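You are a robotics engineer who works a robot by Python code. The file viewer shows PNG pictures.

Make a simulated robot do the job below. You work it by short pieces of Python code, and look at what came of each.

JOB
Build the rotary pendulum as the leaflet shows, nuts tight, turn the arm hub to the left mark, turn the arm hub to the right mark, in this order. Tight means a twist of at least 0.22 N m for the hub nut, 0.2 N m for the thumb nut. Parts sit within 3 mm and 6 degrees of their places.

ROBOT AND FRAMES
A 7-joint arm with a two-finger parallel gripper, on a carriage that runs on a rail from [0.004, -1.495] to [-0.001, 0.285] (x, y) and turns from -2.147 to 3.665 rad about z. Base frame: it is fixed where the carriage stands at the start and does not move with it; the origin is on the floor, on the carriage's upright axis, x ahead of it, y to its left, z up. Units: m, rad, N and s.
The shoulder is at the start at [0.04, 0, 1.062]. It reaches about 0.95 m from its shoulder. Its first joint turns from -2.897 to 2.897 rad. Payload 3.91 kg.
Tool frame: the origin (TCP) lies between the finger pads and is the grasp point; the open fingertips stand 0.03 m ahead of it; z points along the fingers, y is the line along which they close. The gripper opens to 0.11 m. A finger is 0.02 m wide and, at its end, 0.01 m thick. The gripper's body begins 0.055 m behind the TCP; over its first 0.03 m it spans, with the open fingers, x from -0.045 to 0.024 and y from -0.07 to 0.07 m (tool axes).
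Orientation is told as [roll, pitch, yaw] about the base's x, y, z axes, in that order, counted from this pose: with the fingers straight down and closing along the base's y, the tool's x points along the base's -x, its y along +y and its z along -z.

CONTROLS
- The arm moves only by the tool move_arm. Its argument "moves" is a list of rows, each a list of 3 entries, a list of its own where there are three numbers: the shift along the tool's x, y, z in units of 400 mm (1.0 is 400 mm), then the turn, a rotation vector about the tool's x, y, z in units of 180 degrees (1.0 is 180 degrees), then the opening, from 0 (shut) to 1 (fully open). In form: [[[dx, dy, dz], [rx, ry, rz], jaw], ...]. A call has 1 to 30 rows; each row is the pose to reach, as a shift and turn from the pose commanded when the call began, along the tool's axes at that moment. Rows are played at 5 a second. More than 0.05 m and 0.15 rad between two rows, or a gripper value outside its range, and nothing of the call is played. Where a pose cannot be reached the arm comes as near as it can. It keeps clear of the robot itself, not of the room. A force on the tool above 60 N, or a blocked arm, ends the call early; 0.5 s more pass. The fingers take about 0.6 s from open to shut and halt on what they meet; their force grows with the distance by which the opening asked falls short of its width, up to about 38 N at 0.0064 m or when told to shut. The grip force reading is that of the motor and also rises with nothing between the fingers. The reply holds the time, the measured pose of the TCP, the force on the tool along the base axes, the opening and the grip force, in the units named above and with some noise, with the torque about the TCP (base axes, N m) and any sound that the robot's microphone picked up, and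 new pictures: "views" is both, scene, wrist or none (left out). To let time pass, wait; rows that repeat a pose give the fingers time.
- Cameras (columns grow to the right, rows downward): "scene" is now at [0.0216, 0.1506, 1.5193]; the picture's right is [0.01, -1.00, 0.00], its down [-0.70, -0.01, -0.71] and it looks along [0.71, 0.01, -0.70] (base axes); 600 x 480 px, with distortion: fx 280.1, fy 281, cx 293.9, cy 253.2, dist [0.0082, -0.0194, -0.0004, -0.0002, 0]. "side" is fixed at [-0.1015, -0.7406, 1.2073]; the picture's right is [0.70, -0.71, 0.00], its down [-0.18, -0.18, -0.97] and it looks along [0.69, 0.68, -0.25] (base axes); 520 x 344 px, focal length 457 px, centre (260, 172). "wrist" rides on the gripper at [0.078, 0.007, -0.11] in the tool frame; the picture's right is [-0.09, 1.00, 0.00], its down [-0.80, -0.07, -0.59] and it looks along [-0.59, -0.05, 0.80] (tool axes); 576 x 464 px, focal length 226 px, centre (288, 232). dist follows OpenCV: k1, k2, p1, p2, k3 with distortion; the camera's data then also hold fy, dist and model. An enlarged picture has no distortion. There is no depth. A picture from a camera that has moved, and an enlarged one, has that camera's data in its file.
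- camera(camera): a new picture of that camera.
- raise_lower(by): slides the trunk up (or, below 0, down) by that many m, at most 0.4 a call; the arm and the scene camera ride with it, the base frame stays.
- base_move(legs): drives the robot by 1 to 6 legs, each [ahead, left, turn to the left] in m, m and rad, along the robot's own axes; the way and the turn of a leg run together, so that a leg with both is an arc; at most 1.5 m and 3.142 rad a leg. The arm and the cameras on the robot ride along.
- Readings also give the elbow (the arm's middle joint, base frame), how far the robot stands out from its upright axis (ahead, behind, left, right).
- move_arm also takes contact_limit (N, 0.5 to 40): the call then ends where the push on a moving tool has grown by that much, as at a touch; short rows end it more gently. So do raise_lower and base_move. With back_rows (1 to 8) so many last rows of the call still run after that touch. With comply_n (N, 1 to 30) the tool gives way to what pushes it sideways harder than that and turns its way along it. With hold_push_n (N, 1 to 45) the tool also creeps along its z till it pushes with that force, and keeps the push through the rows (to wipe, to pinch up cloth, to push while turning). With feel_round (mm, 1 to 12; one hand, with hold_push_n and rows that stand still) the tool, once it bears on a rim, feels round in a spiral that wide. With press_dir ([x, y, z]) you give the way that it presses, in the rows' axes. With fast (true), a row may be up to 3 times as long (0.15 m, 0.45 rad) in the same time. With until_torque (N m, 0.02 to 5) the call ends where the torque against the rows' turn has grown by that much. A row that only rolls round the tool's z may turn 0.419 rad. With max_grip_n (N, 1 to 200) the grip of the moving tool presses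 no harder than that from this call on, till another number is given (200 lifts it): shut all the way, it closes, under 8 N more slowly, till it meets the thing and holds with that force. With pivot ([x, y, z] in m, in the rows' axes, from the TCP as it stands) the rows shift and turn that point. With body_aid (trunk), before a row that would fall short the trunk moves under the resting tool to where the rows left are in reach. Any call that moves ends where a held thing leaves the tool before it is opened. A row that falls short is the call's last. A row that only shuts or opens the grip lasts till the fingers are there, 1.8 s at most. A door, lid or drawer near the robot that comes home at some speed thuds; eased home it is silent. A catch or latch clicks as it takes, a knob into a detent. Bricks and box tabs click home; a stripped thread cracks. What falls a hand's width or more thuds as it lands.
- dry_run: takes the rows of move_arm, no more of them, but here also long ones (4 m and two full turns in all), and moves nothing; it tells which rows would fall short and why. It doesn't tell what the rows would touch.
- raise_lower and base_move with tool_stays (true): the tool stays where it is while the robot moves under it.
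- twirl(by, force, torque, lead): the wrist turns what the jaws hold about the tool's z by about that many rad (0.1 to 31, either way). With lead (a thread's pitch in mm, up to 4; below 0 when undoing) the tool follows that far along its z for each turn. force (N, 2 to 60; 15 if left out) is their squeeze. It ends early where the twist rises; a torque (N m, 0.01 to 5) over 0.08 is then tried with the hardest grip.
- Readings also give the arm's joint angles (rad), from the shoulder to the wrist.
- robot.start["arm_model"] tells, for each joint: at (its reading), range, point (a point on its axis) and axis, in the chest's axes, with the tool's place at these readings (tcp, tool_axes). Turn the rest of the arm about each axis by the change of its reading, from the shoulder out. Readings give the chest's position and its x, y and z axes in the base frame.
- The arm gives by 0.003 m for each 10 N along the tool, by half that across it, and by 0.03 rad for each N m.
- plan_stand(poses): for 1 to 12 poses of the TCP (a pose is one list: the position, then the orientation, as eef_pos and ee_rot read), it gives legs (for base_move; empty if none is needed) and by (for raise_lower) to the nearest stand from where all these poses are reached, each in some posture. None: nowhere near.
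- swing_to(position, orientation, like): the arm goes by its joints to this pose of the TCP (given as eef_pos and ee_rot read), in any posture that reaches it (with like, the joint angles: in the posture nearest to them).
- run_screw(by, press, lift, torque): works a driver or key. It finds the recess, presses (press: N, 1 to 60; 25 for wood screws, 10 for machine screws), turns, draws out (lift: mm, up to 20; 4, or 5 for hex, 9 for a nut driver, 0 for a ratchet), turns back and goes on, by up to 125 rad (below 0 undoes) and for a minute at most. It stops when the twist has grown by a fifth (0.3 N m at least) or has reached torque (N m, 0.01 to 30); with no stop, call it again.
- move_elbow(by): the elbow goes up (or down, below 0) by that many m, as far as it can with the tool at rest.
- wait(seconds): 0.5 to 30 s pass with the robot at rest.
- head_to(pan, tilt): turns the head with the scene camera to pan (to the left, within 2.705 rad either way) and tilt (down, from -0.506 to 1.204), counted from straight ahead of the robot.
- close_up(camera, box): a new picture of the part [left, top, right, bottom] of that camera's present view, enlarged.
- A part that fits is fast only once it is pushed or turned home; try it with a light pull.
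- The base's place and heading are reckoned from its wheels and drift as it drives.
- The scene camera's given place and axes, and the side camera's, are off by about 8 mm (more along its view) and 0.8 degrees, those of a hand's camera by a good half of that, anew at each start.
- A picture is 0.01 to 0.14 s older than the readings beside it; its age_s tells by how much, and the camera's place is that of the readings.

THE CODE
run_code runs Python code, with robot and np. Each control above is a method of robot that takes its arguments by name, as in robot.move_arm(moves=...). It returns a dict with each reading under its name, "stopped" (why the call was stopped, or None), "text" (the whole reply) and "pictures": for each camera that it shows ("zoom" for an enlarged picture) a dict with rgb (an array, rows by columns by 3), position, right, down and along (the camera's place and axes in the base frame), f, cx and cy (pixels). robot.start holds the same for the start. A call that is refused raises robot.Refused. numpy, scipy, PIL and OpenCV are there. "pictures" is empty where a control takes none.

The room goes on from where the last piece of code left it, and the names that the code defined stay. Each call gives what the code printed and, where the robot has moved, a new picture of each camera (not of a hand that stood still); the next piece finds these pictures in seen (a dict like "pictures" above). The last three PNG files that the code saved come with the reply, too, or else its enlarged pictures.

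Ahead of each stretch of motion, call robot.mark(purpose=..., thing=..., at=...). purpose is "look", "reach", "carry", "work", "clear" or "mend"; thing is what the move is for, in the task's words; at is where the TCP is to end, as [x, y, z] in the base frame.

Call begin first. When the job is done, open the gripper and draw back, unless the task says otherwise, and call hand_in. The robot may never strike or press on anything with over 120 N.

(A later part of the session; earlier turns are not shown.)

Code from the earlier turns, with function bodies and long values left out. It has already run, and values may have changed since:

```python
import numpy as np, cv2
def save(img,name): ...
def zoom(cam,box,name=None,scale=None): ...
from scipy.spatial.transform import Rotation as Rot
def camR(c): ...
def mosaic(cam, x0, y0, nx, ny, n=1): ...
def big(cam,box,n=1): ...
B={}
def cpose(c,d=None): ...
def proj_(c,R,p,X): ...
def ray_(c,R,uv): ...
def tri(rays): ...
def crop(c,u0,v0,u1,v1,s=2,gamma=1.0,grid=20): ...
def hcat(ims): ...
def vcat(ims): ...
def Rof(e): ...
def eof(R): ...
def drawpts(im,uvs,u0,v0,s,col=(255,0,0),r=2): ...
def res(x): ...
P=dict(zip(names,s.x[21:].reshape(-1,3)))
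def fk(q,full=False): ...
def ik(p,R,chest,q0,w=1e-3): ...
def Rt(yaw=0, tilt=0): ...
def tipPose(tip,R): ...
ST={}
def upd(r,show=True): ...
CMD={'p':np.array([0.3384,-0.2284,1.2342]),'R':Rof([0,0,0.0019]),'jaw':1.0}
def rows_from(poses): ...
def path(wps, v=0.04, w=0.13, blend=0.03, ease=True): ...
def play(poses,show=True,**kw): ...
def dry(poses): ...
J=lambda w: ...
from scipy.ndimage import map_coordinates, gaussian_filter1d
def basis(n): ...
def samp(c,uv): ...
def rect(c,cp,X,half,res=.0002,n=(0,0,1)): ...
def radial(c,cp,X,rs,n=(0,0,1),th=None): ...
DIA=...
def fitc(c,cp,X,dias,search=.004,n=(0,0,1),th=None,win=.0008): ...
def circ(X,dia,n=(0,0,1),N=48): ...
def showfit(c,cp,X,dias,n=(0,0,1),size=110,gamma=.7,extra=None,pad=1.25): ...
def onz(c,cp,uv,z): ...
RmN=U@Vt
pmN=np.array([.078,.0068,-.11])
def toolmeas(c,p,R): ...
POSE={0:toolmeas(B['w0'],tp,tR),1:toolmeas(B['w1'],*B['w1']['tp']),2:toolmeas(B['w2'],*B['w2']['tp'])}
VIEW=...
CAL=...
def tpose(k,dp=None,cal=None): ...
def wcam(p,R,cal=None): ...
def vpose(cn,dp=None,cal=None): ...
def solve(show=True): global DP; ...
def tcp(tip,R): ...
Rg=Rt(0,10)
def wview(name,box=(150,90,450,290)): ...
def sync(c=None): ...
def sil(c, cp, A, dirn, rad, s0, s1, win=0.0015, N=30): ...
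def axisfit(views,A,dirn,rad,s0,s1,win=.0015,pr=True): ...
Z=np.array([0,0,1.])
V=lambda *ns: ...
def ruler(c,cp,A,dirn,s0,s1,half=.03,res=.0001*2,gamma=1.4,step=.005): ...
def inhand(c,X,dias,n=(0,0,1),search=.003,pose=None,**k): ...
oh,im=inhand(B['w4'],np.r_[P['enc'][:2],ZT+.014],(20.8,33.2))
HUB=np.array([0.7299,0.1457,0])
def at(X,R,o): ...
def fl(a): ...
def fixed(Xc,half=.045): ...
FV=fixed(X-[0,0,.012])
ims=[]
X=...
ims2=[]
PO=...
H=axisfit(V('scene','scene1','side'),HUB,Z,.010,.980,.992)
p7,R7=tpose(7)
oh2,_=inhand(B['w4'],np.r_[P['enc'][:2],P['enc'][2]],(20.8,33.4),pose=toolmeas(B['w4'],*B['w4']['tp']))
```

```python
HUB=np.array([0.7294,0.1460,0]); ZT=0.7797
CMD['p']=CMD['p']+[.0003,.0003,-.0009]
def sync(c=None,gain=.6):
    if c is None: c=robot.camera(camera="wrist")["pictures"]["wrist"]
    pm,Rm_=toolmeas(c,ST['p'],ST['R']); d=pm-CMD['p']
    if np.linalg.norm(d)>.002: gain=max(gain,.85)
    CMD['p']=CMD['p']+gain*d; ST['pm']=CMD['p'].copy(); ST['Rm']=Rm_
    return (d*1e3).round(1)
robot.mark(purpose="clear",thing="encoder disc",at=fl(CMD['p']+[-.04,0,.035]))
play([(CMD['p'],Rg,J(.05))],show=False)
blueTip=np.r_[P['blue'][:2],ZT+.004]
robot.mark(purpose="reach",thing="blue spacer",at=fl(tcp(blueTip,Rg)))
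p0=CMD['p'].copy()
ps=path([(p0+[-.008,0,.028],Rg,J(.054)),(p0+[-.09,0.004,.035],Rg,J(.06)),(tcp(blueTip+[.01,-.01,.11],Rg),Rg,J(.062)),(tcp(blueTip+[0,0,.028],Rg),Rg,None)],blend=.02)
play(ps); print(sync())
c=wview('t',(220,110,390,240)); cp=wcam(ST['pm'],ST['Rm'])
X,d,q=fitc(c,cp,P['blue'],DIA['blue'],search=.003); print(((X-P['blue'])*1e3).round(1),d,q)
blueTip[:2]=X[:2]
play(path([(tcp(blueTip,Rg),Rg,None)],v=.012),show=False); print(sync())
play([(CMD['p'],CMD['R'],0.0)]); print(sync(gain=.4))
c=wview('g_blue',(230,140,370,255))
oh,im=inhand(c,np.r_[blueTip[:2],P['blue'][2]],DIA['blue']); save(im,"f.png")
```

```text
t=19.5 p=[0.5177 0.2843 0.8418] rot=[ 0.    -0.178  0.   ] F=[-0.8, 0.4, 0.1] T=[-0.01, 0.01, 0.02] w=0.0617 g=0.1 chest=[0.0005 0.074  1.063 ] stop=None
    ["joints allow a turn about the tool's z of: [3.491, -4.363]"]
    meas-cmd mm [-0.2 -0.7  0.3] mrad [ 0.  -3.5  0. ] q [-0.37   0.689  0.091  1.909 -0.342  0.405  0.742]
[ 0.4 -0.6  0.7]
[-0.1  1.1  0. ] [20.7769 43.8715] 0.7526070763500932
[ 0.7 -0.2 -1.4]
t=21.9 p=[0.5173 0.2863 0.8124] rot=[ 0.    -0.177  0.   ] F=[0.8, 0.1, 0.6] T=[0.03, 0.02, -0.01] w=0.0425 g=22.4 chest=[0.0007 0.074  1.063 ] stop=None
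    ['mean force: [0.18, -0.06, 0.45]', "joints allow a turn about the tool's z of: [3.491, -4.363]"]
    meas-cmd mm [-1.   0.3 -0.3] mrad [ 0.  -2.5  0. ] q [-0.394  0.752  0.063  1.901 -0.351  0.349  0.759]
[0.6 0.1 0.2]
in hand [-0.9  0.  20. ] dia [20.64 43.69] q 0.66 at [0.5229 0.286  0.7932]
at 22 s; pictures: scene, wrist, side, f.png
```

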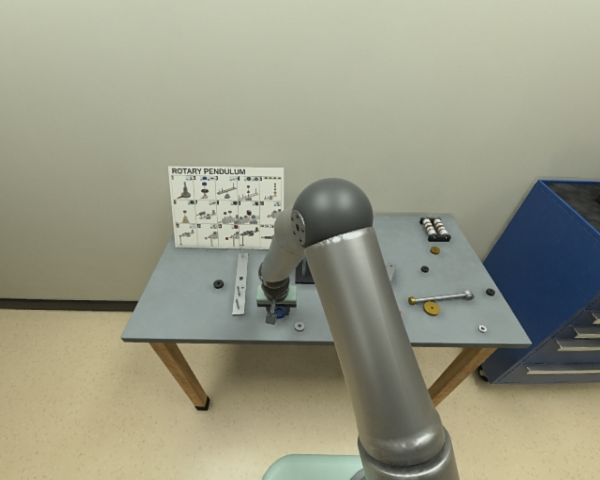

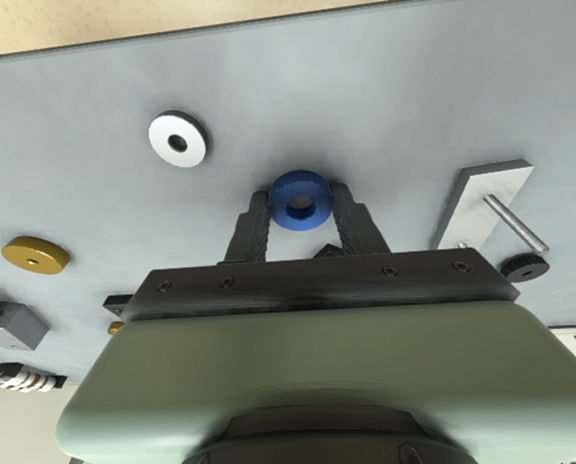

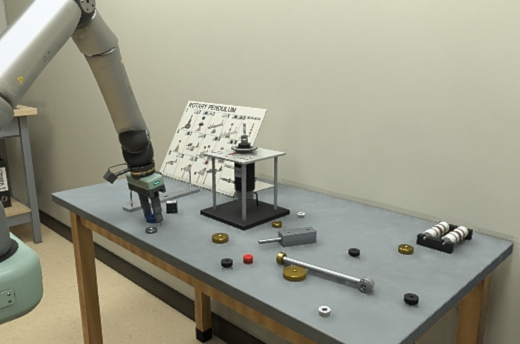

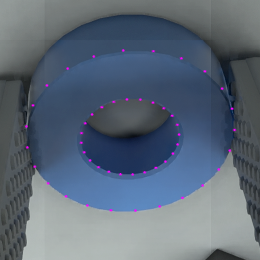

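```python
def edges(c,cp,A,dirn,rad,s0,s1,win=.002,N=20,thr=.45):
    dirn=np.array(dirn,float); A=np.array(A,float); mid=A+dirn*(s0+s1)/2
    v=mid-cp[1]; v-=dirn*(v@dirn); dist=np.linalg.norm(v); v/=dist; e=np.cross(v,dirn)
    ss=np.linspace(s0,s1,N); out=[]; rr=rad/np.sqrt(1-(rad/dist)**2)
    for sg in(-1,1):
        t=sg*rr+np.linspace(-win,win,81)
        Q=A+ss[:,None,None]*dirn+t[None,:,None]*e
        I=samp(c,proj_(c,*cp,Q.reshape(-1,3)).reshape(N,81,2))
        g=gaussian_filter1d(np.median(np.linalg.norm(np.gradient(I,axis=1),axis=2),0),2)
        i=int(np.clip(g.argmax(),1,79)); o=.5*(g[i-1]-g[i+1])/(g[i-1]-2*g[i]+g[i+1]+1e-12)
        out.append((t[i]+np.clip(o,-1,1)*(t[1]-t[0])-sg*rr,g[i]))
    print('   right=',e.round(2),'left edge %.2f (%.3f) right edge %.2f (%.3f)'%(out[0][0]*1e3,out[0][1],out[1][0]*1e3,out[1][1]))
    return e,out[0][0],out[1][0]
robot.mark(purpose="carry",thing="blue spacer",at=fl(at(HUB+[0,0,.9955],Rg,oh)))
p0=CMD['p'].copy()
ps=path([(p0+[0,0,.06],Rg,None),(at([.61,.22,1.06],Rg,oh),Rg,None),(at(HUB+[-.02,.012,1.078],Rg,oh),Rg,None),(at(HUB+[0,0,1.072],Rg,oh),Rg,None),(at(HUB+[0,0,1.045],Rg,oh),Rg,None),(at(HUB+[0,0,1.021],Rg,oh),Rg,None)],blend=.014,v=.035)
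play(ps); print(sync())
X=ST['pm']+ST['Rm']@oh; print(X)
FV=fixed(X-[0,0,.007],half=.035)
edges(*FV[0],HUB,Z,.022,X[2]-.011,X[2]-.003); edges(*FV[0],HUB,Z,.010,.984,.992)
Xs,d,q=fitc(*FV[1],X,DIA['blue'],search=.003); print('scene',((Xs-HUB)*1e3).round(2),d,q)
edges(*FV[1],HUB,Z,.004,1.026,1.033)
save(hcat([ruler(*v,HUB,Z,.975,1.045,half=.035) for v in FV]),"f.png")
```

```text
t=25.5 p=[0.7238 0.1469 1.0408] rot=[ 0.    -0.178  0.   ] F=[-0.1, -0.5, -0.3] T=[0.0, 0.04, -0.01] w=0.0425 g=22.5 chest=[0.0005 0.0751 1.0621] stop=None
    ["joints allow a turn about the tool's z of: [3.142, -3.491]"]
    meas-cmd mm [-1.2  0.9  0.3] mrad [ 0.  -3.5  0. ] q [-0.003  0.791  0.208  1.07  -0.19   1.121  0.206]
[-1.1 -0.3 -0.8]
[0.7288 0.1458 1.0205]
   right= [ 0.73 -0.68  0.  ] left edge -0.72 (0.019) right edge 1.68 (0.000)
   right= [ 0.73 -0.68  0.  ] left edge 0.18 (0.034) right edge -0.38 (0.027)
scene [  -1.8     0.15 1020.52] [20.4623 43.5368] 0.5713934929404542
   right= [-0.11 -0.99  0.  ] left edge 0.51 (0.007) right edge -0.39 (0.010)
at 25 s; pictures: scene, wrist, side, f.png
```

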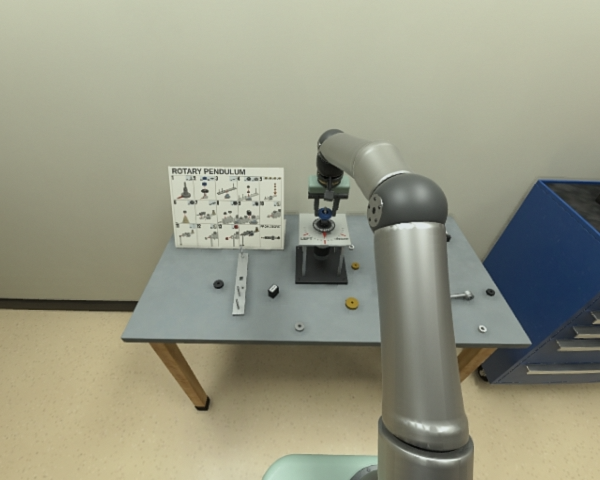

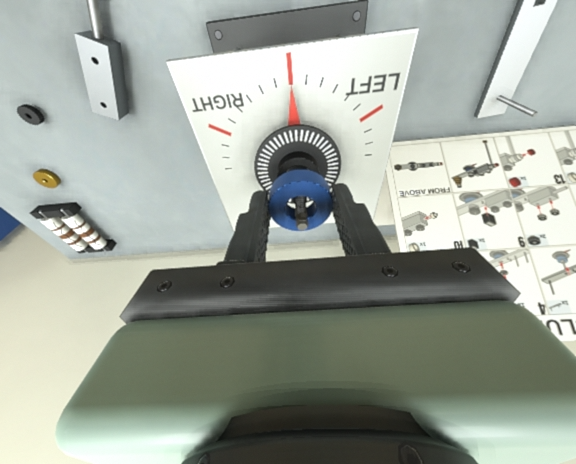

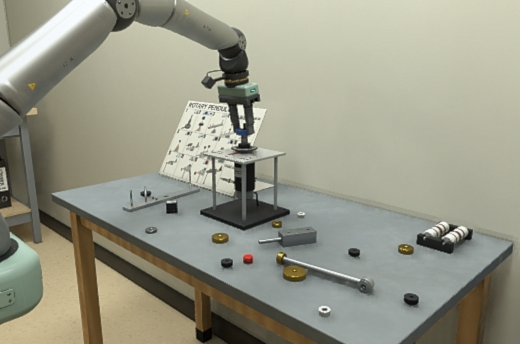

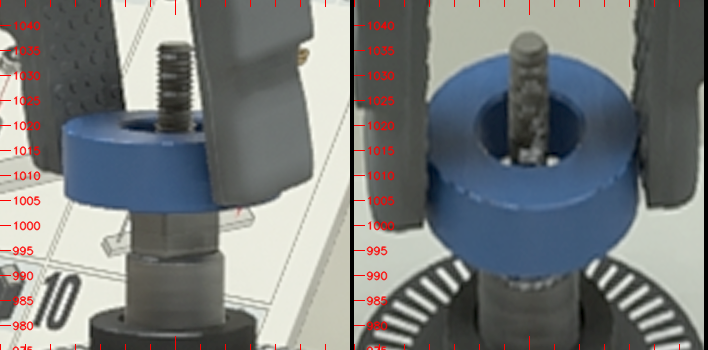

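```python
play(path([(CMD['p']+[.0011,0,-.005],Rg,None),(CMD['p']+[.0011,0,-.0275],Rg,None)],v=.006,blend=0.001),contact_limit=7); print(sync())
X=ST['pm']+ST['Rm']@oh; print(X)
FV=fixed(X-[0,0,.007],half=.035)
# the arm bar on the table, from all views
ims=[ruler(*v,HUB,Z,.96,1.02,half=.035) for v in FV]
def plan(c,cp,X,hx,hy,res=.0002,yaw=0,gamma=.7,step=.01):
    # picture of a level plane: up is +x, left is +y
    Rz=Rot.from_euler('z',yaw).as_matrix(); a=np.arange(hx,-hx,-res); b=np.arange(hy,-hy,-res)
    Q=np.array(X)+a[:,None,None]*Rz[:,0]+b[None,:,None]*Rz[:,1]
    uv=proj_(c,*cp,Q.reshape(-1,3)).reshape(len(a),len(b),2).astype(np.float32)
    im=cv2.remap(c["rgb"],uv[...,0],uv[...,1],cv2.INTER_CUBIC); im=(255*(im/255.)**gamma).astype(np.uint8)
    for s_ in np.arange(-np.floor(hx/step)*step,hx,step):
        y=int(round((hx-s_)/res)); cv2.line(im,(0,y),(8,y),(255,0,0),1); cv2.putText(im,f"{s_*1000:.0f}",(9,y+4),0,.33,(255,0,0),1,cv2.LINE_AA)
    for t_ in np.arange(-np.floor(hy/step)*step,hy,step):
        x=int(round((hy-t_)/res)); cv2.line(im,(x,0),(x,12 if abs(t_)<1e-6 else 6),(255,0,0),1)
    return im
d=P['st3']-P['st1']; ya=np.arctan2(d[1],d[0]); print(np.degrees(ya))
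save(hcat([np.rot90(vcat([np.rot90(plan(*v,np.r_[P['sq'][:2],.7897],.15,.022,yaw=ya,res=.00025),-1) for v in V('scene','scene1','w2')]),0)]),"g.png")
save(hcat(ims),"f.png")
```

```text
t=27.6 p=[0.7248 0.1463 1.015 ] rot=[ 0.    -0.177  0.   ] F=[0.0, 0.3, -0.5] T=[0.0, 0.0, -0.04] w=0.0425 g=22.4 chest=[0.0004 0.0751 1.062 ] stop=stopped in row 6: the force on the tool changed by as much as was asked; the commanded pose now lies on the row's line, as far along as the tool got
    ["joints allow a turn about the tool's z of: [3.142, -3.491]", "stopped in row 6: the force on the tool changed by as much as was asked; the commanded pose now lies on the row's line, as far along as the tool got"]
[ 0.1  0.4 -0.3]
[0.7292 0.1465 0.9953]
5.113983508065591
at 28 s; pictures: scene, wrist, side, g.png, f.png
```

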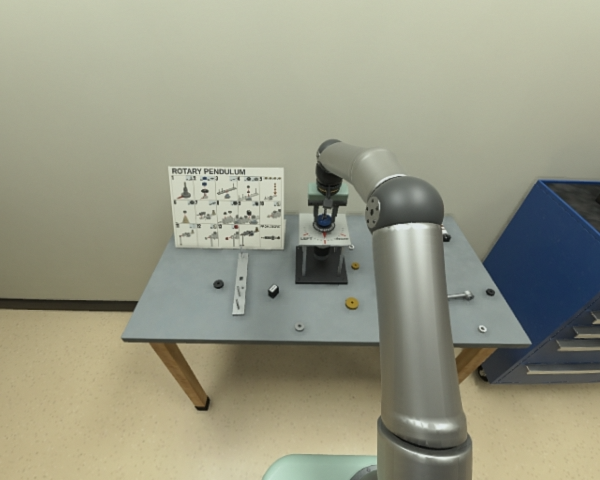

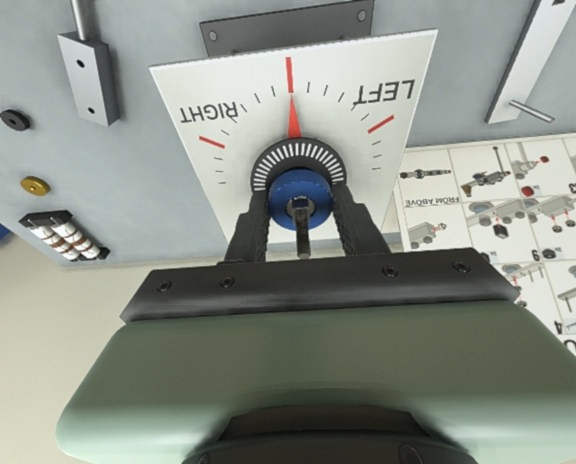

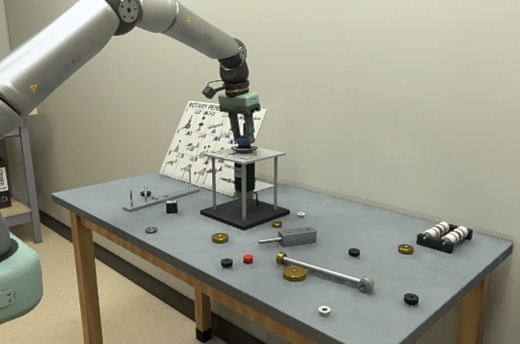

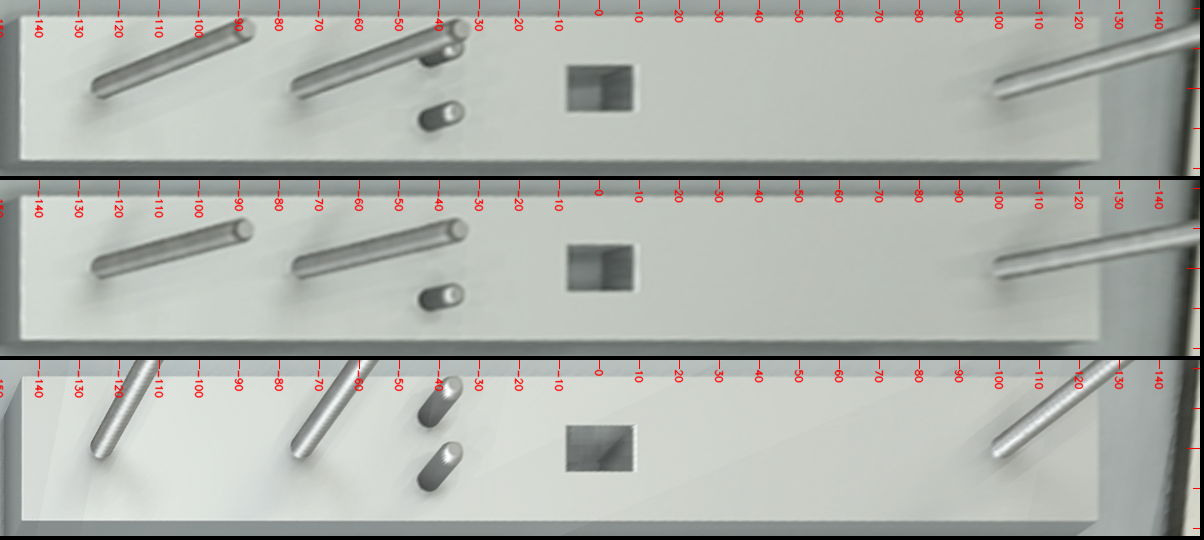

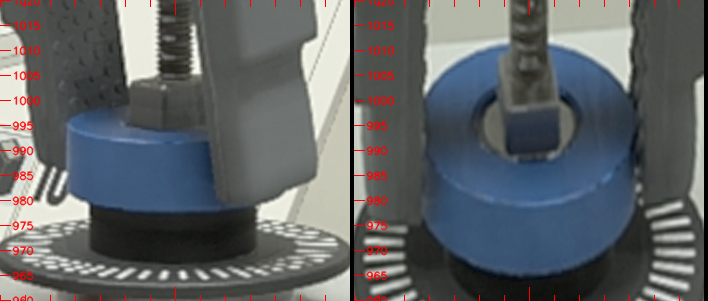

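```python
def ledge(c,cp,A,Bp,e,win=.002,N=30):
    # offset along e of the straight edge near A..B
    A=np.array(A);Bp=np.array(Bp);e=np.array(e,float); t=np.linspace(-win,win,81)
    Q=A+np.linspace(0,1,N)[:,None,None]*(Bp-A)+t[None,:,None]*e
    I=samp(c,proj_(c,*cp,Q.reshape(-1,3)).reshape(N,81,2))
    g=gaussian_filter1d(np.median(np.linalg.norm(np.gradient(I,axis=1),axis=2),0),1.5)
    i=int(np.clip(g.argmax(),1,79)); o=.5*(g[i-1]-g[i+1])/(g[i-1]-2*g[i]+g[i+1]+1e-12)
    return t[i]+np.clip(o,-1,1)*(t[1]-t[0])
def frame(yaw): return Rot.from_euler('z',yaw).as_matrix().T
def slot(c,cp,X,yaw,win=.002):
    ex,ey,_=frame(yaw); X=np.array(X,float)
    a=[ledge(c,cp,X+s*.0084*ex-.004*ey,X+s*.0084*ex+.004*ey,ex,win) for s in(-1,1)]
    b=[ledge(c,cp,X+s*.0058*ey-.006*ex,X+s*.0058*ey+.006*ex,ey,win) for s in(-1,1)]
    print('   slot edges',(np.array(a+b)*1e3).round(2)); return X+np.mean(a)*ex+np.mean(b)*ey
SQ=np.r_[P['sq'][:2],.7897]; SQ=slot(*V('scene1')[0],SQ,ya); print(SQ)
ex,ey,_=frame(ya)
for v in V('scene','scene1','w2'): print([round(ledge(*v,SQ+a*ex+.018*ey,SQ+(a+.02)*ex+.018*ey,ey)*1e3,2) for a in(-.14,-.02,.07)],[round(ledge(*v,SQ+a*ex-.018*ey,SQ+(a+.02)*ex-.018*ey,ey)*1e3,2) for a in(-.14,-.02,.07)])
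robot.mark(purpose="clear",thing="blue spacer",at=fl(CMD['p']+[-.04,0,.035]))
play([(CMD['p'],Rg,J(.058))],show=False)
Ra=Rt(np.degrees(ya),0); barTip=SQ-.011*ex; barTip[2]=ZT+.002
robot.mark(purpose="reach",thing="arm",at=fl(tcp(barTip,Ra)))
p0=CMD['p'].copy()
ps=path([(p0+[-.008,0,.022],Rg,None),(p0+[-.05,0.004,.03],Rg,None),(tcp([.645,.27,1.0],Rg),Rt(2,6),None),(tcp(barTip+[0,-.01,.13],Ra),Ra,None),(tcp(barTip+[0,0,.03],Ra),Ra,None)],blend=.02)
dry(ps); play(ps); print(sync())
c=wview('t',(220,0,390,250)); cp=wcam(ST['pm'],ST['Rm'])
X=slot(c,cp,SQ,ya); print((X-SQ)*1e3)
print([round(ledge(c,cp,X+a*ex+.018*ey,X+(a+.02)*ex+.018*ey,ey)*1e3,2) for a in(-.11,-.02,.02)],[round(ledge(c,cp,X+a*ex-.018*ey,X+(a+.02)*ex-.018*ey,ey)*1e3,2) for a in(-.11,-.02,.02)])
save(np.rot90(plan(c,cp,X,.13,.03,yaw=ya,res=.00025),-1),"f.png")
```

```text
slot edges [ 0.26 -0.1   0.14  0.04]
[0.654  0.4226 0.7897]
[np.float64(-0.02), np.float64(-0.11), np.float64(-0.16)] [np.float64(-0.1), np.float64(-0.15), np.float64(-0.21)]
[np.float64(0.06), np.float64(-0.0), np.float64(-0.02)] [np.float64(-0.02), np.float64(-0.12), np.float64(-0.06)]
[np.float64(-0.04), np.float64(-0.11), np.float64(-0.19)] [np.float64(-0.13), np.float64(-0.21), np.float64(-0.23)]
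every row is in reach
t=31.1 p=[0.6432 0.4208 0.8409] rot=[-0.001 -0.001  0.09 ] F=[0.4, -0.2, -0.3] T=[0.0, 0.02, 0.03] w=0.0578 g=0.0 chest=[0.0005 0.0752 1.0621] stop=None
    ["joints allow a turn about the tool's z of: [2.793, -3.84]"]
    meas-cmd mm [ 0.1 -0.8 -1.1] mrad [-0.9 -1.1  0.7] q [-0.435  1.155  0.199  0.918 -0.208  1.086  0.525]
[ 1.   0.1 -0.8]
   slot edges [-0.64 -0.45  1.49  1.55]
[-0.6812  1.465   0.    ]
[np.float64(0.0), np.float64(-0.03), np.float64(-0.09)] [np.float64(0.11), np.float64(-0.03), np.float64(-0.03)]
at 31 s; pictures: scene, wrist, side, f.png
```

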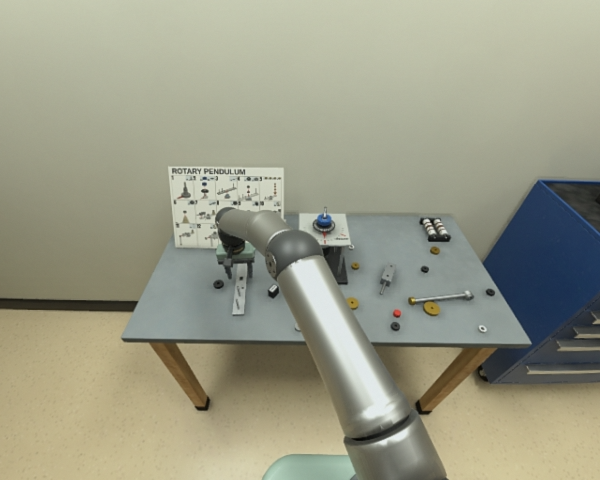

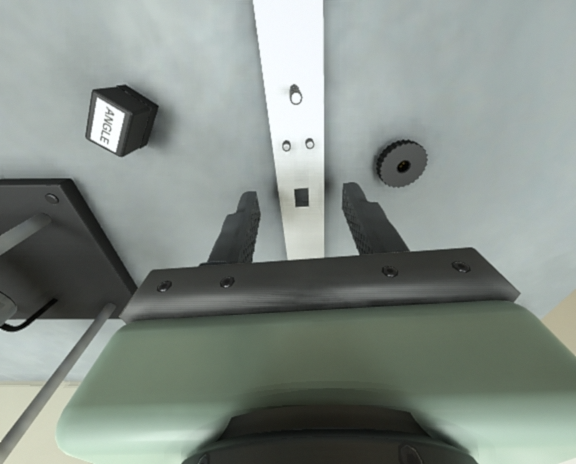

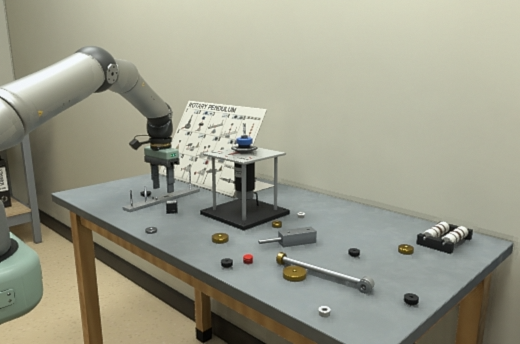

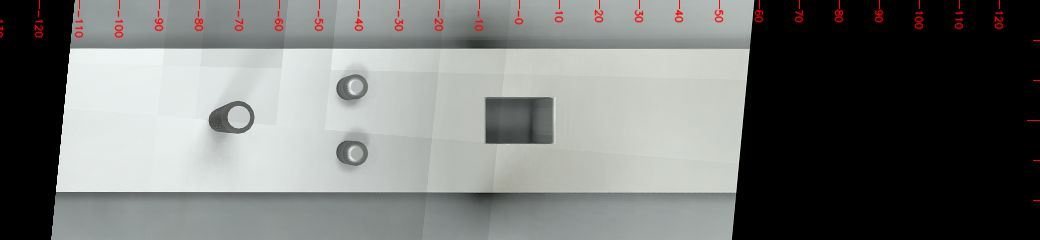

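```python
barTip=X-.011*ex; barTip[2]=ZT+.0023
play(path([(tcp(barTip,Ra),Ra,None)],v=.012),show=False); print(sync())
play([(CMD['p'],CMD['R'],0.0)],max_grip_n=200); print(sync(gain=.4))
c=wview('g_bar',(230,0,370,255)); cp=wcam(ST['pm'],ST['Rm'])
X=slot(c,cp,X,ya); X=slot(c,cp,X,ya)
print([float(round(ledge(c,cp,X+a*ex+.018*ey,X+(a+.015)*ex+.018*ey,ey)*1e3,2)) for a in(-.09,-.05,.02)],[float(round(ledge(c,cp,X+a*ex-.018*ey,X+(a+.015)*ex-.018*ey,ey)*1e3,2)) for a in(-.09,-.05,.02)])
oh=ST['Rm'].T@(X-ST['pm']); print(oh*1e3)
save(np.rot90(plan(c,cp,X,.1,.03,yaw=ya,res=.00025),-1),"f.png")
```

```text
[ 1.8  0.9 -0.6]
t=33.3 p=[0.6443 0.4238 0.8115] rot=[-0.001 -0.001  0.09 ] F=[0.8, 0.4, 0.4] T=[-0.02, 0.04, -0.01] w=0.0353 g=38.0 chest=[0.0005 0.0751 1.0621] stop=None
    ['mean force: [0.29, 0.04, -0.17]', "joints allow a turn about the tool's z of: [2.793, -3.84]"]
    meas-cmd mm [ 0.4 -0.1 -0.3] mrad [-0.9 -1.1  0.7] q [-0.442  1.206  0.194  0.901 -0.209  1.052  0.529]
[ 0.4 -0.2 -0. ]
   slot edges [0.39 0.44 0.52 0.54]
   slot edges [-0.03  0.03 -0.01  0.01]
[-0.06, -0.1, -0.16] [0.25, 0.18, 0.07]
[-9.6041 -0.0303 22.1225]
at 33 s; pictures: scene, wrist, side, f.png
```

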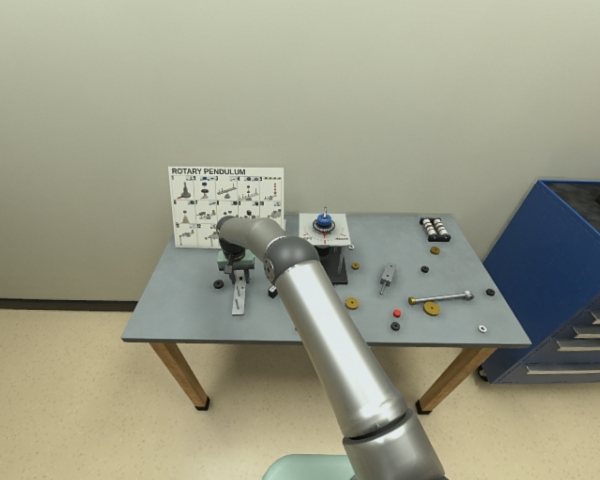

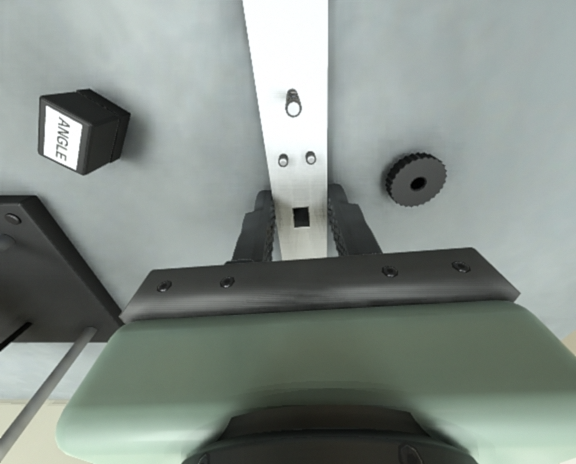

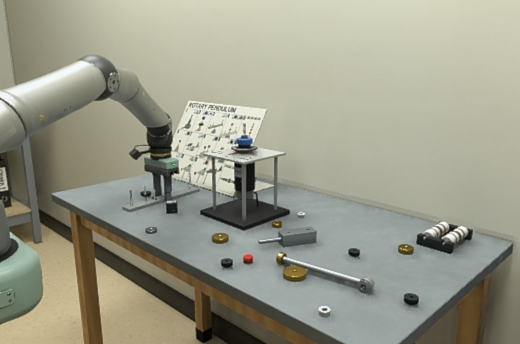

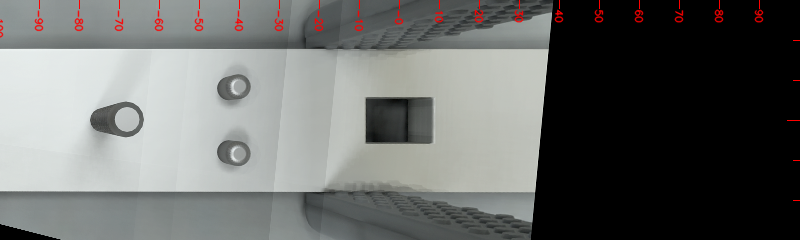

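```python
camT=pmN+RmN@CAL['wrist'][:3]; oh=camT+(oh-camT)*36/35.75; print(oh*1e3)
Rh=Rt(0.15,0)
robot.mark(purpose="carry",thing="arm",at=fl(at(HUB+[0,0,1.006],Rh,oh)))
p0=CMD['p'].copy()
ps=path([(p0+[-.003,0,.05],Ra,None),(at([.635,.38,1.0],Ra,oh),Rt(4,0),None),(at([.66,.29,1.07],Ra,oh),Rt(2,0),None),(at(HUB+[0,0,1.072],Rh,oh),Rh,None),(at(HUB+[0,0,1.052],Rh,oh),Rh,None)],blend=.02,v=.033)
dry(ps); play(ps); print(sync())
X=ST['pm']+ST['Rm']@oh; print(X)
c=wview('t',(230,0,370,255)); cp=wcam(ST['pm'],ST['Rm'])
ex,ey,_=frame(0.0026); X2=slot(c,cp,X,0.0026); print((X2-X)*1e3)
print([float(round(ledge(c,cp,X+a*ex+.018*ey,X+(a+.015)*ex+.018*ey,ey)*1e3,2)) for a in(-.09,-.05,.02)],[float(round(ledge(c,cp,X+a*ex-.018*ey,X+(a+.015)*ex-.018*ey,ey)*1e3,2)) for a in(-.09,-.05,.02)])
FV=fixed(X,half=.15)
for a,h in((-.125,.04),(-.075,.04),(.1,.06)):
    A=axisfit(FV,HUB+a*ex,Z,.003,X[2]+.01,X[2]+h,win=.003); print(a,((A-HUB-a*ex)*1e3).round(2))
save(hcat([ruler(*FV[0],HUB,Z,.99,1.13,half=.13,res=.0003,step=.01),np.rot90(plan(*FV[1],np.r_[HUB[:2],X[2]],.15,.03,res=.0006),0)]),"f.png")
```

```text
[-10.2055  -0.0277  23.0635]
every row is in reach
t=37.1 p=[0.7169 0.1459 1.0757] rot=[-0.004  0.     0.002] F=[-1.2, -0.3, -1.9] T=[-0.01, 0.02, -0.01] w=0.0353 g=37.6 chest=[0.0008 0.0745 1.0606] stop=None
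    ["joints allow a turn about the tool's z of: [2.967, -3.316]"]
    meas-cmd mm [-2.3 -0.1  0.6] mrad [-4.  -0.  -0.6] q [-0.031  0.89   0.19   0.766 -0.152  1.494  0.164]
[-2.1 -0.7  0.1]
[0.7276 0.1453 1.0521]
   slot edges [-0.11  0.14  0.3  -0.32]
[ 0.0134 -0.009   0.    ]
[0.23, 0.1, -0.14] [0.29, 0.11, -0.05]
   e [-0.78  0.62  0.  ] off mm 1.6 dia 5.38
   e [ 0.14  0.99 -0.  ] off mm -0.82 dia 6.07
-0.125 [-2.43 -0.49  0.  ]
   e [-0.76  0.65  0.  ] off mm 1.42 dia 5.29
   e [ 0.13  0.99 -0.  ] off mm -0.95 dia 6.14
-0.075 [-2.41 -0.65  0.  ]
   e [-0.69  0.72  0.  ] off mm 0.97 dia 5.19
   e [ 0.1   0.99 -0.  ] off mm 1.79 dia 7.7
0.1 [0.43 1.76 0.  ]
at 37 s; pictures: scene, wrist, side, f.png
```

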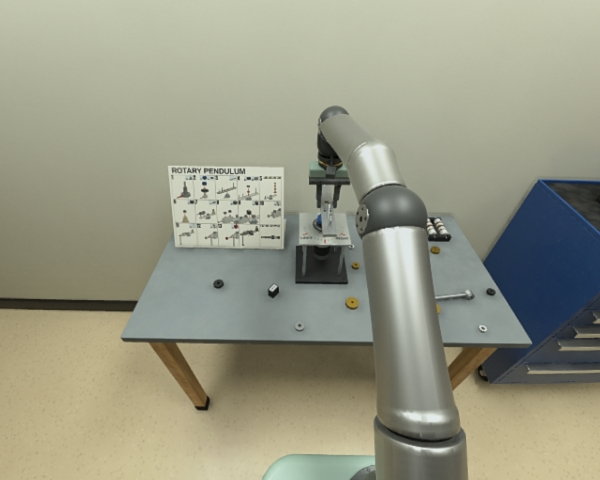

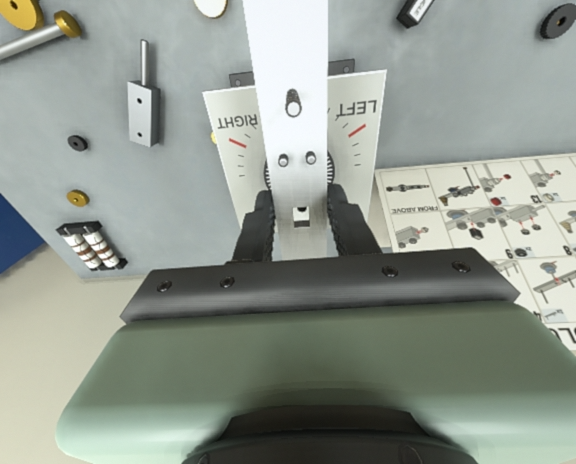

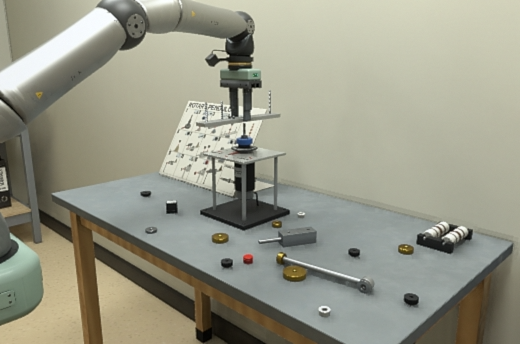

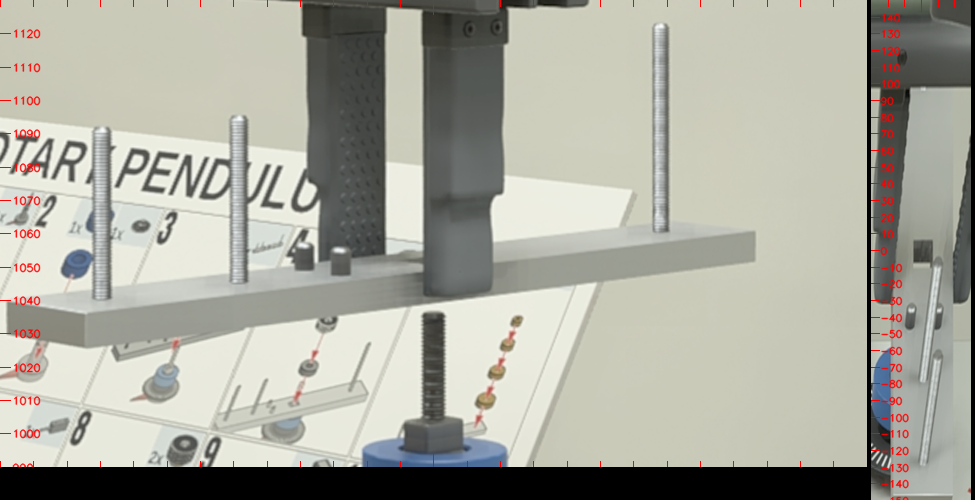

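```python
d=np.array([.0022,.0007,0])
play(path([(CMD['p']+d+[0,0,-.004],Rh,None),(CMD['p']+d+[0,0,-.0485],Rh,None)],v=.006,blend=0.001),contact_limit=7); print(sync())
X=ST['pm']+ST['Rm']@oh; print(X)
FV=fixed(X,half=.15)
for a,h in((-.125,.04),(-.075,.04)):
    A=axisfit(FV,HUB+a*ex,Z,.003,X[2]+.01,X[2]+h,win=.003); print(a,((A-HUB-a*ex)*1e3).round(2))
c=wview('t',(255,175,351,252))
save(hcat([ruler(*FV[0],HUB,Z,.96,1.08,half=.12,res=.0003,step=.01),cv2.resize(c["rgb"],None,fx=.8,fy=.8)]),"f.png")
```

```text
t=39.6 p=[0.7195 0.1459 1.0276] rot=[-0.002 -0.002  0.003] F=[-0.2, 1.7, 0.7] T=[0.06, 0.04, 0.05] w=0.0353 g=38.1 chest=[0.0004 0.0746 1.0607] stop=None
    ["joints allow a turn about the tool's z of: [3.142, -3.491]"]
    meas-cmd mm [-0.1 -0.2  1. ] mrad [-2.  -2.   0.4] q [-0.026  0.909  0.187  0.862 -0.15   1.379  0.169]
[-0.4  0.   1.2]
[0.7296 0.1461 1.0043]
   e [-0.78  0.62  0.  ] off mm 0.03 dia 5.31
   e [ 0.14  0.99 -0.  ] off mm -0.07 dia 6.0
-0.125 [-0.08 -0.06  0.  ]
   e [-0.76  0.65  0.  ] off mm 0.07 dia 5.4
   e [ 0.13  0.99 -0.  ] off mm -0.12 dia 6.1
-0.075 [-0.18 -0.1   0.  ]
at 40 s; pictures: scene, wrist, side, f.png
```

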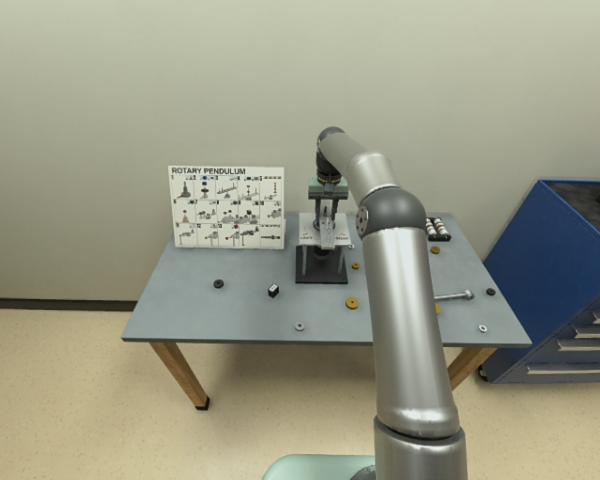

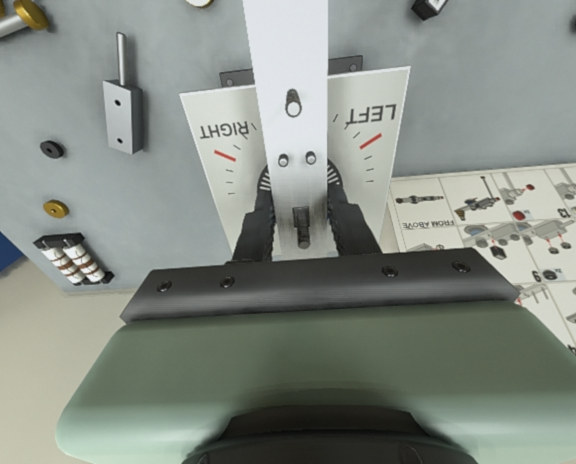

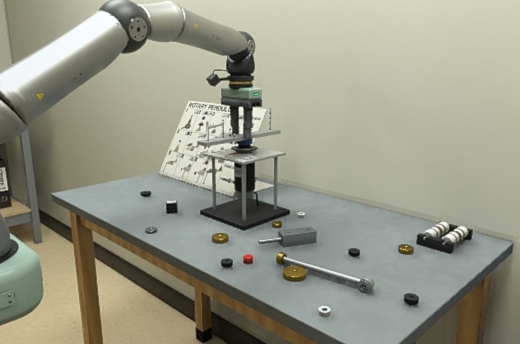

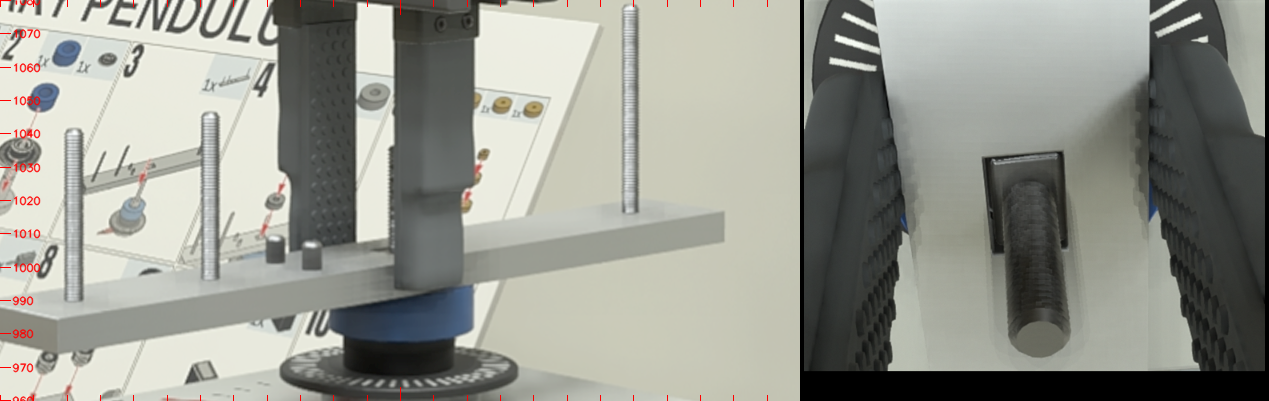

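```python
def wbox(X,rad,pose=None):
    p,R=pose or (ST['pm'],ST['Rm']); cp=wcam(p,R); c0={'f':225.8,'cx':288.,'cy':232.}
    uv=proj_(c0,*cp,np.vstack([circ(X,rad*2000),circ(X+[0,0,-.015],rad*2000)])); lo=uv.min(0)-4; hi=uv.max(0)+4
    m=(lo+hi)/2; h=np.maximum((hi-lo)/2,[48,38.7]); lo=np.maximum(m-h,0); hi=np.minimum(m+h,[576,464])
    return (lo[0],lo[1],hi[0],hi[1])
def grab(n,Rg,tipoff,dia_true=None,force=30):
    # from the pose just above the part: look, go down, shut, measure the part in the hand
    print(sync())
    c=wview('t',wbox(P[n],DIA[n][-1]/2000+.003)); cp=wcam(ST['pm'],ST['Rm'])
    X,d,q=fitc(c,cp,P[n],DIA[n],search=.0035); print('seen off',((X-P[n])*1e3).round(1),d.round(2),round(q,2))
    if q<.4: raise Exception('poor fit')
    tip=np.r_[X[:2],ZT]+tipoff
    play(path([(tcp(tip,Rg),Rg,None)],v=.012),show=False); print(sync())
    play([(CMD['p'],CMD['R'],0.0)],max_grip_n=force); print(sync(gain=.4))
    c=wview('g_'+n,wbox(X,DIA[n][-1]/2000+.003))
    o,im=inhand(c,X,d); return o,im
Rv=Rt(0,0)
robot.mark(purpose="clear",thing="arm",at=fl(CMD['p']+[0,0,.07]))
play([(CMD['p'],Rh,J(.05))],show=False)
tip=np.r_[P['washer'][:2],ZT+.002]
robot.mark(purpose="reach",thing="washer",at=fl(tcp(tip,Rv)))
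p0=CMD['p'].copy()
ps=path([(p0+[0,0,.075],Rv,None),(p0+[-.06,.075,.075],Rv,None),(tcp([.55,.225,1.0],Rv),Rv,None),(tcp(tip+[0.005,0,.10],Rv),Rv,J(.046)),(tcp(tip+[0,0,.025],Rv),Rv,None)],blend=.02)
play(ps,show=False)
oh,im=grab('washer',Rv,[0,0,.002]); save(im,"f.png")
```

```text
[ 0.  -1.5  0. ]
seen off [-0.2  1.2  0. ] [10.45 29.07] 0.91
[-0.2  0.2  0.2]
t=46.4 p=[0.4732 0.2217 0.8125] rot=[-0.002  0.002  0.002] F=[-0.7, -1.0, 0.4] T=[0.03, -0.01, -0.02] w=0.0284 g=29.9 chest=[0.0004 0.0744 1.0606] stop=None
    ['mean force: [-0.11, 0.19, 0.05]', "joints allow a turn about the tool's z of: [3.665, -4.363]"]
    meas-cmd mm [-0.   0.6  0.4] mrad [-2.  2.  2.] q [-0.225  0.7    0.122  2.012 -0.19   0.442  0.49 ]
[-0.1  0.1  0.1]
in hand [ 0.03 -0.01 24.49] dia [10.45 29.03] q 0.89 at [0.4731 0.221  0.7877]
at 46 s; pictures: scene, wrist, side, f.png
```

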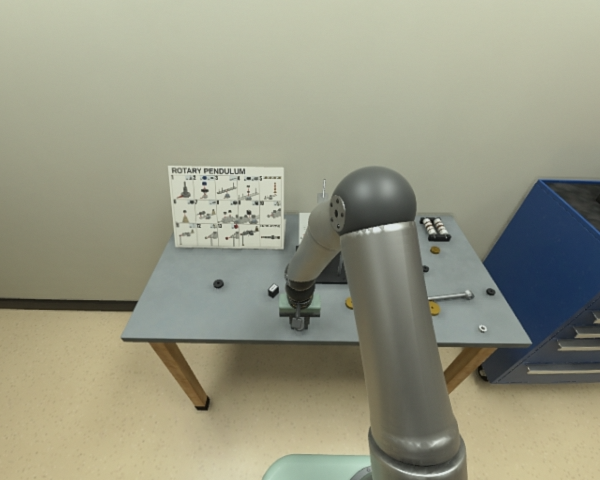

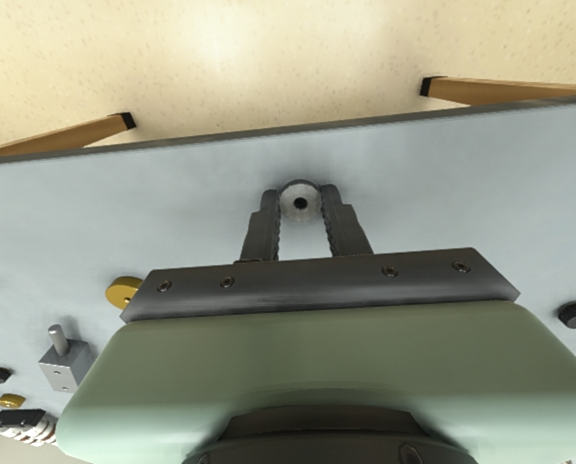

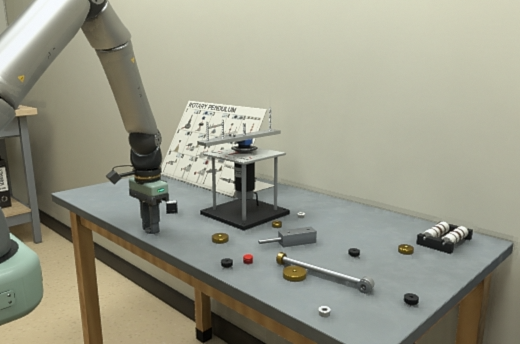

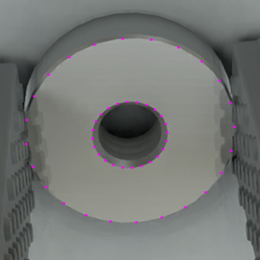

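```python
def hover(T,n,dia,h,studr,z0,z1,R=None,half=.03,show=True,dias=None):
    # offset of the held round part from the upright axis T
    X=ST['pm']+ST['Rm']@oh; print('by readings',((X-T)*1e3).round(2))
    FV=fixed(X-[0,0,.012],half=half+.005)
    e0,l,r_=edges(*FV[0],np.r_[X[:2],0],Z,dia/2000,X[2]-h+.002,X[2]-.002,win=.0025)
    _,sl,sr=edges(*FV[0],T,Z,studr,z0,z1,win=.0012)
    Xs,d,q=fitc(*FV[1],X,dias or DIA[n],search=.0025); print('   scene',((Xs-T)*1e3).round(2),d.round(1),round(q,2))
    e1,tl,tr=edges(*FV[1],T,Z,studr,z0,z1,win=.0012)
    a=l-.0002+e0@(X-T)-(sl+sr)/2; b=e1@(Xs-T)-(tl+tr)/2
    off=np.linalg.solve(np.array([e0[:2],e1[:2]]),[a,b]); print('   offset mm',(off*1e3).round(2))
    save(hcat([ruler(*v,T,Z,X[2]-.045,X[2]+.02,half=half) for v in FV]+[showfit(*FV[1],Xs,d,size=200)]),"f.png")
    return np.r_[off,0],FV
robot.mark(purpose="carry",thing="washer",at=fl(at(HUB+[0,0,1.013],Rv,oh)))
p0=CMD['p'].copy()
ps=path([(p0+[0,0,.06],Rv,None),(at([.58,.225,1.05],Rv,oh),Rv,None),(at(HUB+[-.02,.02,1.078],Rv,oh),Rv,None),(at(HUB+[0,0,1.07],Rv,oh),Rv,None),(at(HUB+[0,0,1.05],Rv,oh),Rv,None)],blend=.016,v=.038)
play(ps); print(sync())
off,FV=hover(HUB,'washer',30,.008,.0038,1.012,1.025)
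```

```text
t=49.7 p=[0.7287 0.1467 1.0748] rot=[-0.004  0.002  0.002] F=[-0.3, -0.7, -0.1] T=[-0.01, 0.0, 0.04] w=0.0283 g=30.0 chest=[0.0005 0.0744 1.0609] stop=None
    ["joints allow a turn about the tool's z of: [2.967, -3.316]"]
    meas-cmd mm [-0.7  0.7  0.3] mrad [-4.  2.  2.] q [-0.051  0.96   0.169  0.635 -0.141  1.555  0.15 ]
[-0.3 -0.3  0.4]
by readings [  -0.21   -0.27 1050.24]
   right= [ 0.73 -0.68  0.  ] left edge -0.67 (0.012) right edge 0.34 (0.001)
   right= [ 0.73 -0.68  0.  ] left edge 0.25 (0.019) right edge -0.65 (0.022)
   scene [  -1.66    0.68 1050.24] [ 9.3 29.4] 0.58
   right= [-0.11 -0.99  0.  ] left edge -0.26 (0.008) right edge -0.18 (0.010)
   offset mm [-0.56  0.34]
at 50 s; pictures: scene, wrist, side, f.png
```

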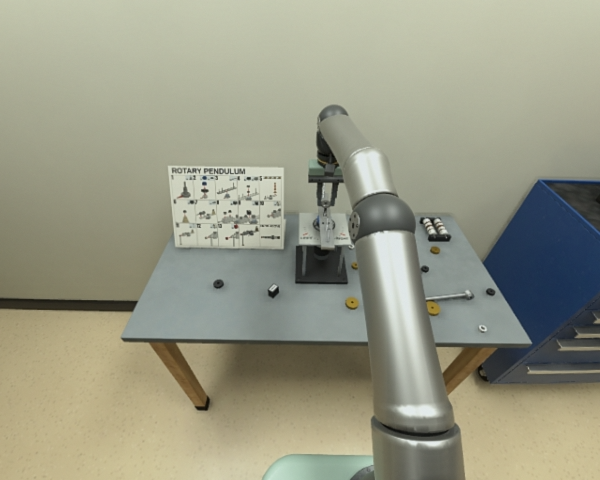

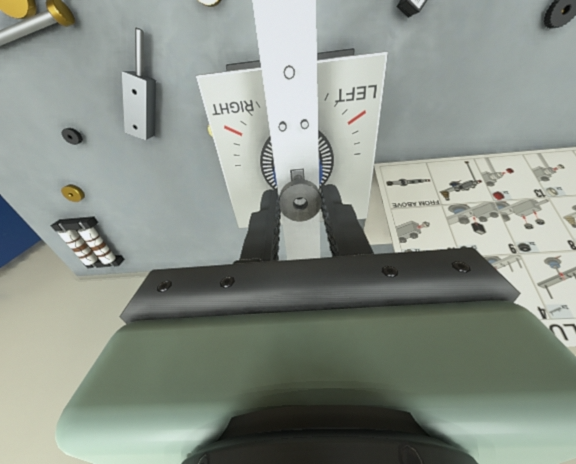

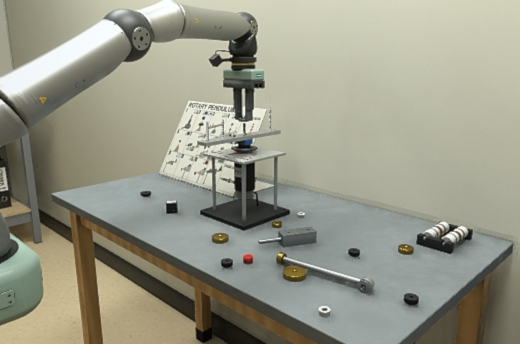

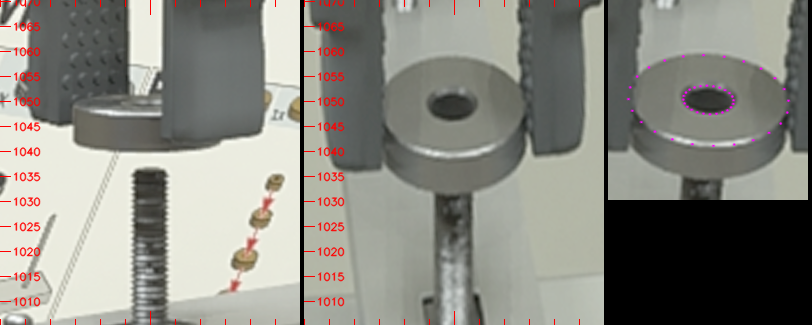

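```python
def lower(off,ztop,lim=7,v=.006,extra=.0015,first=.003):
    X=ST['pm']+ST['Rm']@oh; R=CMD['R']; dz=X[2]-ztop+extra
    r=play(path([(CMD['p']-off+[0,0,-first],R,None),(CMD['p']-off+[0,0,-dz],R,None)],v=v,blend=0.001),contact_limit=lim); print(sync())
    X=ST['pm']+ST['Rm']@oh; print('part top at',X); return X
X=lower(off,1.013)
FV=fixed(X,half=.035); save(hcat([ruler(*v,HUB,Z,.98,1.045,half=.03) for v in FV]),"f.png")
```

```text
t=51.8 p=[0.7294 0.1471 1.038 ] rot=[-0.002  0.     0.002] F=[0.0, 0.5, 3.1] T=[0.03, 0.06, 0.0] w=0.0283 g=29.8 chest=[-0.0009  0.0735  1.0622] stop=None
    ["joints allow a turn about the tool's z of: [2.967, -3.316]"]
    meas-cmd mm [-0.4  1.6  2. ] mrad [-2. -0.  2.] q [-0.042  0.958  0.166  0.742 -0.14   1.45   0.155]
[0.1 0.8 2.1]
part top at [0.7299 0.1461 1.0133]
at 52 s; pictures: scene, wrist, side, f.png
```

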